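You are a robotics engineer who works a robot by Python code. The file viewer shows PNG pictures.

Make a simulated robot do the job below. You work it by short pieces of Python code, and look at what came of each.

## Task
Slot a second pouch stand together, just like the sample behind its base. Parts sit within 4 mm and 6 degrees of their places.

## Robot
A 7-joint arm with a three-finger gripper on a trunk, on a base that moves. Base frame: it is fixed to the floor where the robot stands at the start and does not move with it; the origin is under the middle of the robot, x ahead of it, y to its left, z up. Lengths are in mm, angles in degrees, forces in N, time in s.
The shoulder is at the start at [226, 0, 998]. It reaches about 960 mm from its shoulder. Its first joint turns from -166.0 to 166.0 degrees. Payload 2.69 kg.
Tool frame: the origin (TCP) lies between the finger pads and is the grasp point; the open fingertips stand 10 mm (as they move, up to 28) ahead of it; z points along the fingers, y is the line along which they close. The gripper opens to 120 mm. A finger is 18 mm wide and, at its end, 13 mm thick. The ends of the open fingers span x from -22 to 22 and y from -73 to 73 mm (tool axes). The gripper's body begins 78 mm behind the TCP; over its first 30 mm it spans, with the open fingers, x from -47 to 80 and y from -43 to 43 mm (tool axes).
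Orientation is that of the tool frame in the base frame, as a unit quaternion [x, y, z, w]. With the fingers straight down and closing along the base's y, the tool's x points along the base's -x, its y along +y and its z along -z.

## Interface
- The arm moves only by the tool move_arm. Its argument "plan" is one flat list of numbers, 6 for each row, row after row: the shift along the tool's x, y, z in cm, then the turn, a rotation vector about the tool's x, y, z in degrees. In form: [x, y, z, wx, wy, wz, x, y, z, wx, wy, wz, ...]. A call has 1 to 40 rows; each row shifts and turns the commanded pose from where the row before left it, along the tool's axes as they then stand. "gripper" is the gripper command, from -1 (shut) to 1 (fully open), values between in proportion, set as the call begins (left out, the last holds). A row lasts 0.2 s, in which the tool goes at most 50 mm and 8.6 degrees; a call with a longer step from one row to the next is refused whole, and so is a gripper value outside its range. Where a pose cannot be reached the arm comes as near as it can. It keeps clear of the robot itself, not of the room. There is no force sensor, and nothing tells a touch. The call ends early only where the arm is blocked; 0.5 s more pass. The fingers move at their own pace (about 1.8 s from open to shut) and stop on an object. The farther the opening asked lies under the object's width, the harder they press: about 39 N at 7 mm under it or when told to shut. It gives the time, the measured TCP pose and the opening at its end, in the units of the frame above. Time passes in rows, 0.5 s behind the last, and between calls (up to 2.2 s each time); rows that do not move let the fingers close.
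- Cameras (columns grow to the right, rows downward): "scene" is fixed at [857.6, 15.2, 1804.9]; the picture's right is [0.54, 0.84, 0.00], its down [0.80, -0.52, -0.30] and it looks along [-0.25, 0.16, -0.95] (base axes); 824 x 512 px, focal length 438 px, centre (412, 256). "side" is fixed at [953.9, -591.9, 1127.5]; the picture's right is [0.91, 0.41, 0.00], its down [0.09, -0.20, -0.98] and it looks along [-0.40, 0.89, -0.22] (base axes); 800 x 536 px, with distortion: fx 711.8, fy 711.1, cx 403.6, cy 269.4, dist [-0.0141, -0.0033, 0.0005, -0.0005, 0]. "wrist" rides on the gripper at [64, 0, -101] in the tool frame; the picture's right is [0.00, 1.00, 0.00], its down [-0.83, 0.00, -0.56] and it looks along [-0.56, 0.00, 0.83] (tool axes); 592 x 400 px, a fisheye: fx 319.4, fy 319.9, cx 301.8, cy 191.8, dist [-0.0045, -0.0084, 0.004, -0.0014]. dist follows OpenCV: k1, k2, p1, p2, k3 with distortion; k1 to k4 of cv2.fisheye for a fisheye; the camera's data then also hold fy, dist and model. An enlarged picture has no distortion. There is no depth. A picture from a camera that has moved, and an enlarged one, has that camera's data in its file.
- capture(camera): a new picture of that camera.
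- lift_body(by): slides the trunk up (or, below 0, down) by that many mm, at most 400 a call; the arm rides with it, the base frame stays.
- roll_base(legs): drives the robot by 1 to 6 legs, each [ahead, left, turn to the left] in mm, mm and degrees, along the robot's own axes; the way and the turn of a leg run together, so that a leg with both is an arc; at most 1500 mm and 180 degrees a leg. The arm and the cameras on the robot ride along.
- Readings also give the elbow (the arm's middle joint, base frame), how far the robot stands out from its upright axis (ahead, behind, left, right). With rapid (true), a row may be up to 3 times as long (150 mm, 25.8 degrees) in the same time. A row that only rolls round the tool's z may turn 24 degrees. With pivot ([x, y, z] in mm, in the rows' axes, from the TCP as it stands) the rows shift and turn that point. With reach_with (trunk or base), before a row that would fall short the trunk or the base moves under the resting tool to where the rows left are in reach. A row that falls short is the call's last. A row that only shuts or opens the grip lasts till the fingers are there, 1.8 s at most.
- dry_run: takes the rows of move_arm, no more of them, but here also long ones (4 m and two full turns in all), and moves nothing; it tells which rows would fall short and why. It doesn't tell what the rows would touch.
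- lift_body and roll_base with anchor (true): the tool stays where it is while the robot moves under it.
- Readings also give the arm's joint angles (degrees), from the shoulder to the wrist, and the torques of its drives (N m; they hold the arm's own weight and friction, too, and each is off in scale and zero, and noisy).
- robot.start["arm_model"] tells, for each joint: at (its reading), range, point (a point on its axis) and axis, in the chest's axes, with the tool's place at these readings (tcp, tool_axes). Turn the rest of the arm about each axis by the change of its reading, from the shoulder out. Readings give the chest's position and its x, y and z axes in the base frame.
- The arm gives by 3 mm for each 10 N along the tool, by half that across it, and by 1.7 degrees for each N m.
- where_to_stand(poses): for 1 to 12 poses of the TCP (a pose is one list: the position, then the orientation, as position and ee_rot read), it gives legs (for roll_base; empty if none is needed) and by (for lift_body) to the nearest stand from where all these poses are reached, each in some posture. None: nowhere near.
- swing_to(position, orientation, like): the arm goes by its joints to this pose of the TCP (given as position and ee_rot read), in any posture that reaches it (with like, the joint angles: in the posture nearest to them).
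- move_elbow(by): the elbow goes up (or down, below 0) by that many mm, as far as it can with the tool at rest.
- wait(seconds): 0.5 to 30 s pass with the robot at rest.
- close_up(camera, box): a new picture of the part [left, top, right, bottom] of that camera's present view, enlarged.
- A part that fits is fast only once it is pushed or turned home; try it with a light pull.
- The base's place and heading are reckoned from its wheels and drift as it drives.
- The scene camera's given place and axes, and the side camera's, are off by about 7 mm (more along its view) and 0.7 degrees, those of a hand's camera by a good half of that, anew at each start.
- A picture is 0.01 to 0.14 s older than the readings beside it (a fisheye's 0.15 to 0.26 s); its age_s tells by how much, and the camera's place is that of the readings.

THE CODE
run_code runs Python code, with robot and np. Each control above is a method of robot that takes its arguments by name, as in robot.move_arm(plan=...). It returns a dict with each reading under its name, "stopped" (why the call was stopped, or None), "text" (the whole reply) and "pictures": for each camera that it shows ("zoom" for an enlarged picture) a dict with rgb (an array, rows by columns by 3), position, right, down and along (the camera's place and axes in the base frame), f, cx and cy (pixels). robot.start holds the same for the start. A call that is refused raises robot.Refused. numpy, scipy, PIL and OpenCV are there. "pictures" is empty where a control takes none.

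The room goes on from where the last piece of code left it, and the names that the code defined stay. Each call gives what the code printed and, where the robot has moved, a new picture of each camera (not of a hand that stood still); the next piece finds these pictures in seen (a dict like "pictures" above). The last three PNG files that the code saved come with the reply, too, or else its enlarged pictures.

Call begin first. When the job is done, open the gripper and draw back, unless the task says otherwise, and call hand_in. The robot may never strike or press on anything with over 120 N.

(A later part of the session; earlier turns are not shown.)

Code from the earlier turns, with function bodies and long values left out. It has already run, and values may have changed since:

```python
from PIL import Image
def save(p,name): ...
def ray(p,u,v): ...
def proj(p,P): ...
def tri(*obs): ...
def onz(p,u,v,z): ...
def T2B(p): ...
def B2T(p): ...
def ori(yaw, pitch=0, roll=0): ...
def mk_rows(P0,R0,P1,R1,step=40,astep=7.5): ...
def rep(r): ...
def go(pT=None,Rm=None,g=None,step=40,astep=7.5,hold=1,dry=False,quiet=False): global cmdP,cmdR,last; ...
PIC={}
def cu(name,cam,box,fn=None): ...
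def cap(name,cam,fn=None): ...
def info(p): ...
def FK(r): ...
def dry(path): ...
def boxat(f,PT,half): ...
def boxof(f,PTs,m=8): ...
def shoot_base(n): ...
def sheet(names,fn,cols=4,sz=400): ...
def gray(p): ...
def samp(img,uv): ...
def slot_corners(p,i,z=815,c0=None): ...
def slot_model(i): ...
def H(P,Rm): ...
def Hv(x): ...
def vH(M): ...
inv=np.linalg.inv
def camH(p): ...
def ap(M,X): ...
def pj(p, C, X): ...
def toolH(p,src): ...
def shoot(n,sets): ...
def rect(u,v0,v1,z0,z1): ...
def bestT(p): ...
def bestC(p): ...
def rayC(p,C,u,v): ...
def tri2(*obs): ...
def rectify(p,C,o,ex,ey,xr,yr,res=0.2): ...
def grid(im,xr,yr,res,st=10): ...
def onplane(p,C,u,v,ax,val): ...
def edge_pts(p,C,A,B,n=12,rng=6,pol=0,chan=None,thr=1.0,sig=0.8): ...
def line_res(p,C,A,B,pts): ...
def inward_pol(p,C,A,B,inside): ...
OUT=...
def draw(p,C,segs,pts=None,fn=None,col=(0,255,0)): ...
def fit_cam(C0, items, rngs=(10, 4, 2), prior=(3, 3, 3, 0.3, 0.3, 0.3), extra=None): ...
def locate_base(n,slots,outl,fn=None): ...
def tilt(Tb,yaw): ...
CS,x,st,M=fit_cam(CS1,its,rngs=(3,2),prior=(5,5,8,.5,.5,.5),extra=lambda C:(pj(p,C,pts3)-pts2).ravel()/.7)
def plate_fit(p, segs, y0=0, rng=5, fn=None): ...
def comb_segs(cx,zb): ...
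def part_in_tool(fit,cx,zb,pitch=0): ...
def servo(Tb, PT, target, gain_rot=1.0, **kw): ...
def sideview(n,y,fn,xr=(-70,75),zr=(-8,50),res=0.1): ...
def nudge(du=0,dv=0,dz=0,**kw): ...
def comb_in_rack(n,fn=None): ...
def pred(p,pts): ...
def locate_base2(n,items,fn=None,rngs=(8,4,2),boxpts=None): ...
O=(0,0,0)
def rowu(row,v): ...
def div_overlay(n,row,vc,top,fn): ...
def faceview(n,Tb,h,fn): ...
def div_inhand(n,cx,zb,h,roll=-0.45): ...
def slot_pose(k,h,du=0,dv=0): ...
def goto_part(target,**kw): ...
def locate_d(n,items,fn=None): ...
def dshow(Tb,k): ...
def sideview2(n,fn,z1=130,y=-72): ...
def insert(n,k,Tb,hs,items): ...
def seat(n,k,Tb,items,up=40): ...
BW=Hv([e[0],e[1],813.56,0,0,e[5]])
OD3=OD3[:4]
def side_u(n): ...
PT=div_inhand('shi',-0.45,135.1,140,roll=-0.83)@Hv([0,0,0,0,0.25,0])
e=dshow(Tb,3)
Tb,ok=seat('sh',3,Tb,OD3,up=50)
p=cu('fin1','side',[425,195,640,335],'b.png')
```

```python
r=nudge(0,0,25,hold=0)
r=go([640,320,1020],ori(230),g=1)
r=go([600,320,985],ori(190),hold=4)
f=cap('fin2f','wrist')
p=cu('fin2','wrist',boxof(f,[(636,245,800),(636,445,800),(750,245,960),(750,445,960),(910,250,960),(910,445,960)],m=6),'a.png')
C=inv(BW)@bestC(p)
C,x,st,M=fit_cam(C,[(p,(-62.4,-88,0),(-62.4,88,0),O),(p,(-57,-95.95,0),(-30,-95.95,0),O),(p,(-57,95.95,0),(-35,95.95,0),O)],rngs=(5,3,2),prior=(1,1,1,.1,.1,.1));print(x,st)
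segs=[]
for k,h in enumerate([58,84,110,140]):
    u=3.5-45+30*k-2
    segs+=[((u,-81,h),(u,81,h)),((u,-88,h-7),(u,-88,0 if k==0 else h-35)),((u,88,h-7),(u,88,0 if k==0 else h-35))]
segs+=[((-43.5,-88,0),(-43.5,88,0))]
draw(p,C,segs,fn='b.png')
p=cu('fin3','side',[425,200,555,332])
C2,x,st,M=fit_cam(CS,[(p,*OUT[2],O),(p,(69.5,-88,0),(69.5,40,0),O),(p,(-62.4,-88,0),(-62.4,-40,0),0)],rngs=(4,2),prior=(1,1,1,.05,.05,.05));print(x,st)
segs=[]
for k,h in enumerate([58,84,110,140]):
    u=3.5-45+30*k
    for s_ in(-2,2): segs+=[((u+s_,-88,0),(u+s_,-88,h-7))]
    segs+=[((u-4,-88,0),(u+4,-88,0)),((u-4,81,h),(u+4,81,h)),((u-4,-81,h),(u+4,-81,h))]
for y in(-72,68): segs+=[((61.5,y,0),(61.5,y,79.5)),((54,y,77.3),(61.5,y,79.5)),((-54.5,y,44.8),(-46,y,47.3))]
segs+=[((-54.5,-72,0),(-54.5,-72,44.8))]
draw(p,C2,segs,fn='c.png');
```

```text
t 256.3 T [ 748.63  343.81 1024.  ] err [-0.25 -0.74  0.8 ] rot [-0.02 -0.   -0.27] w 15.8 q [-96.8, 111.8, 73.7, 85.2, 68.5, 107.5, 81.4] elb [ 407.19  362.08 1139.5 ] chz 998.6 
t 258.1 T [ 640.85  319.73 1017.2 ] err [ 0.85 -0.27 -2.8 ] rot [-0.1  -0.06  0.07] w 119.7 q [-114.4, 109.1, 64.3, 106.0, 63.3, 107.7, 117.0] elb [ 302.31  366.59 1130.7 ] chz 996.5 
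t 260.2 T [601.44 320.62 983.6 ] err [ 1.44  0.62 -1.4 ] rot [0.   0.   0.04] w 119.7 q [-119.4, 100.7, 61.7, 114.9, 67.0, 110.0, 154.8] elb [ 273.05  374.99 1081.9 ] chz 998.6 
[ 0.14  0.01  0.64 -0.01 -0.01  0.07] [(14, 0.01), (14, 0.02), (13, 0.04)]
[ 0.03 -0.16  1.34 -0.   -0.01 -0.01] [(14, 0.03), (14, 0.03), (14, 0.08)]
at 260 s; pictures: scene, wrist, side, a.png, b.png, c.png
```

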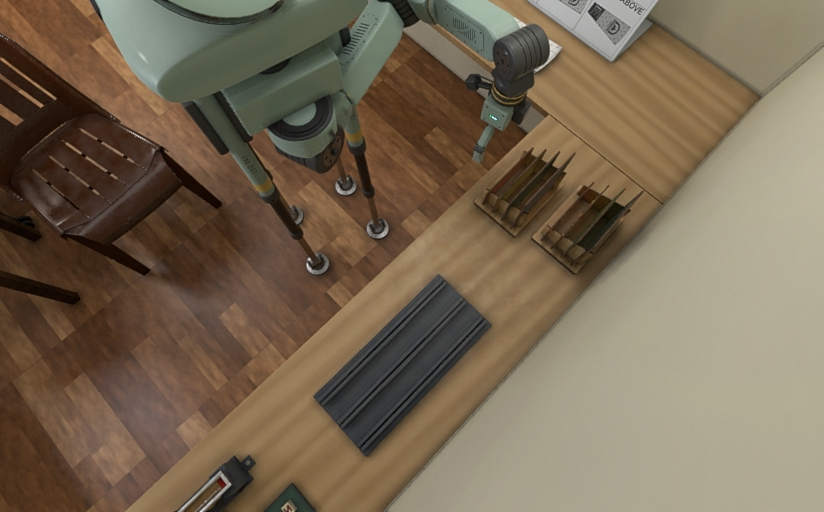

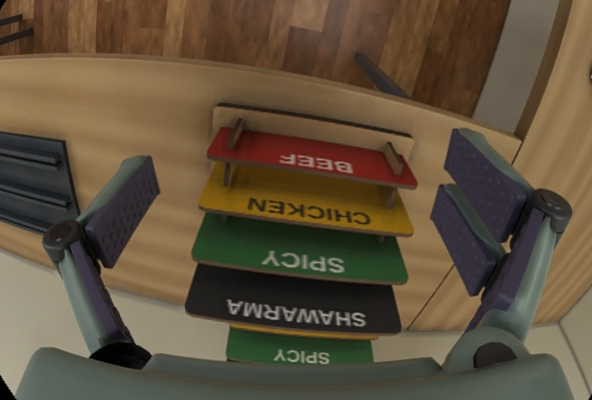

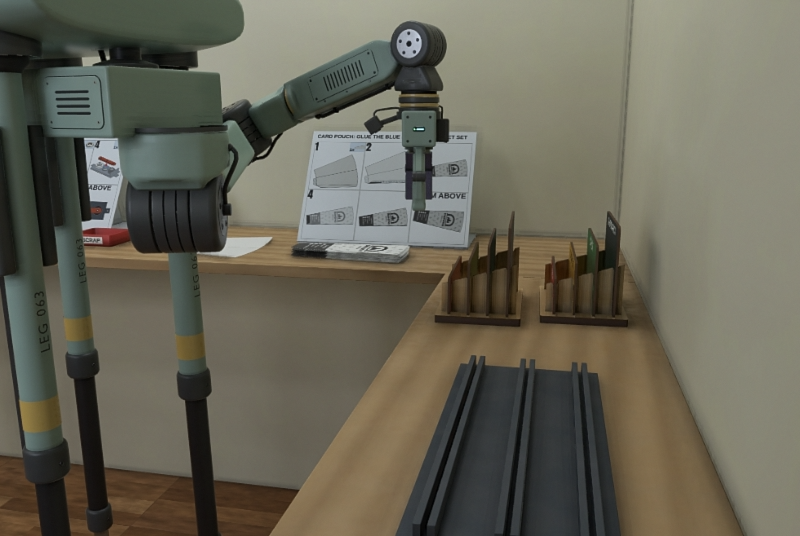

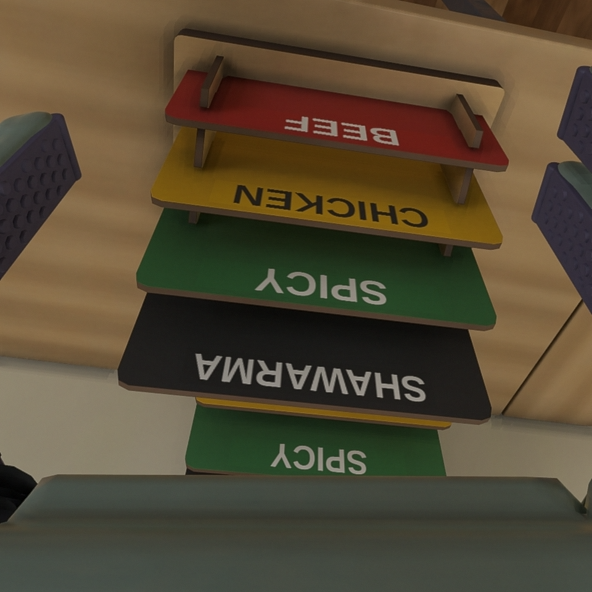

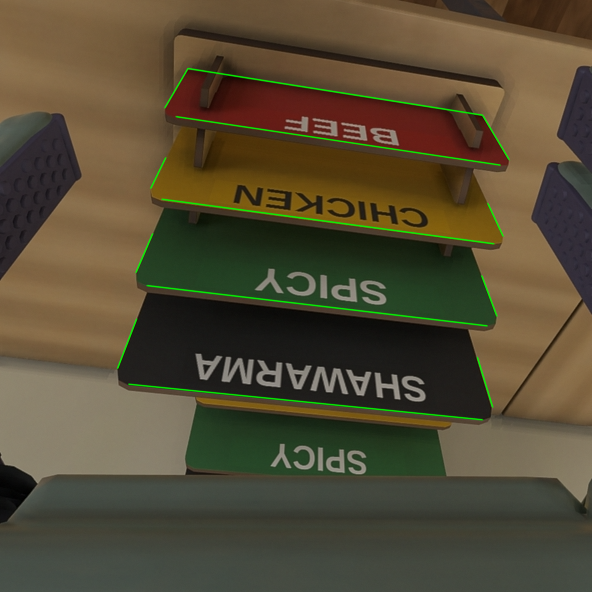

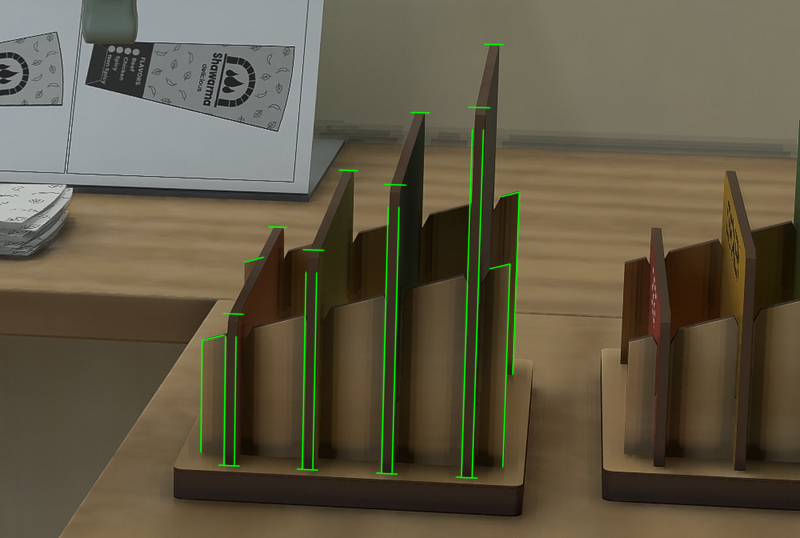

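```python
r=go([585,160,1005],ori(190),hold=3)
r=robot.wait(seconds=2)
p=cu('fin4','scene',[465,135,665,285],'a.png')
```

```text
t 261.9 T [ 585.66  160.26 1003.1 ] err [ 0.66  0.26 -1.9 ] rot [0.   0.   0.04] w 119.7 q [-114.0, 109.3, 52.9, 130.2, 50.5, 102.6, 129.7] elb [ 302.37  363.29 1138.5 ] chz 998.2
at 264 s; pictures: scene, wrist, side, a.png
```

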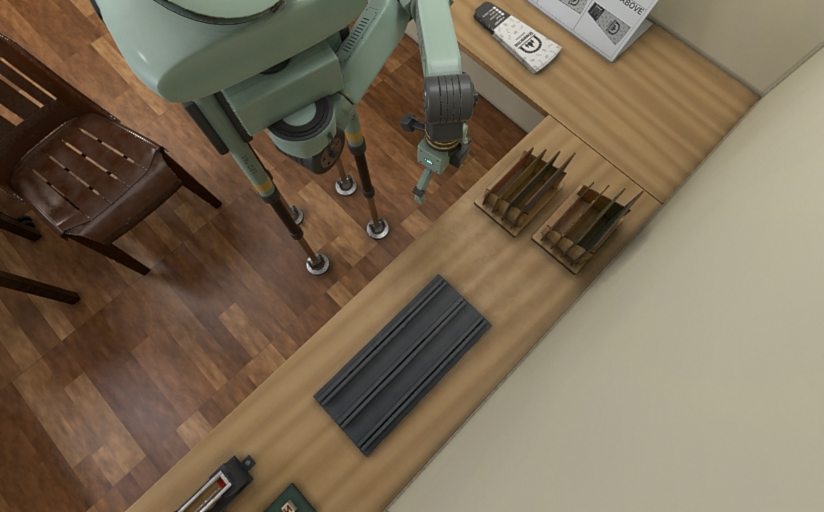

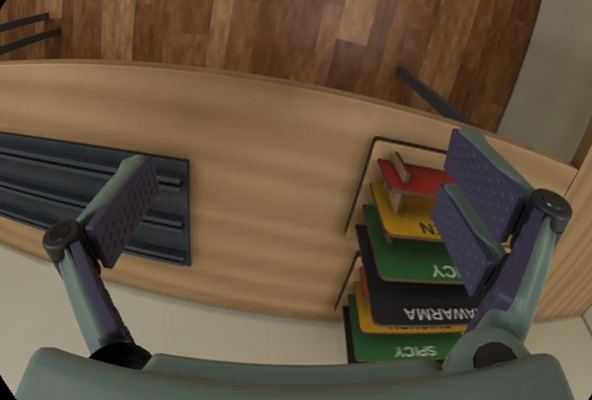

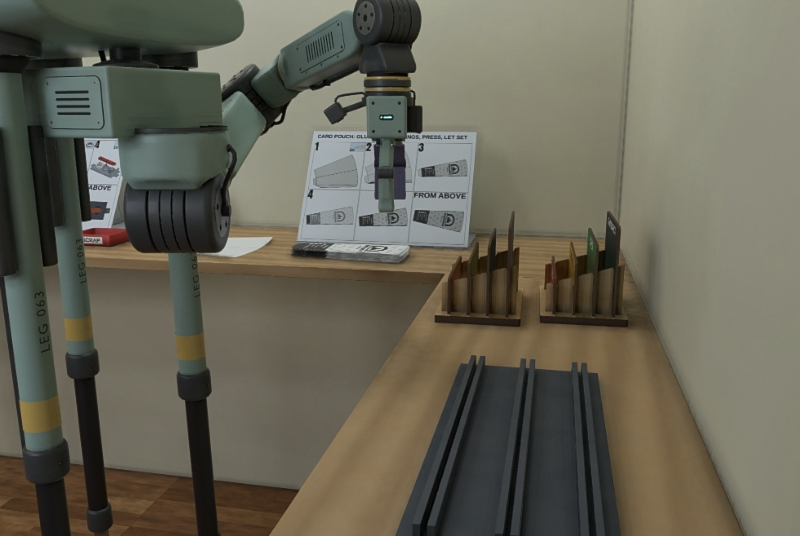

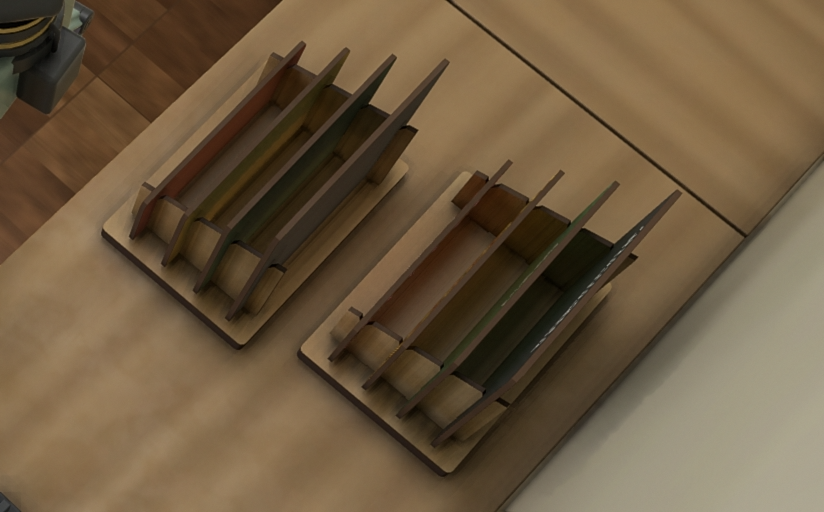

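Request:
hand_in()

```text
Handed in.
```

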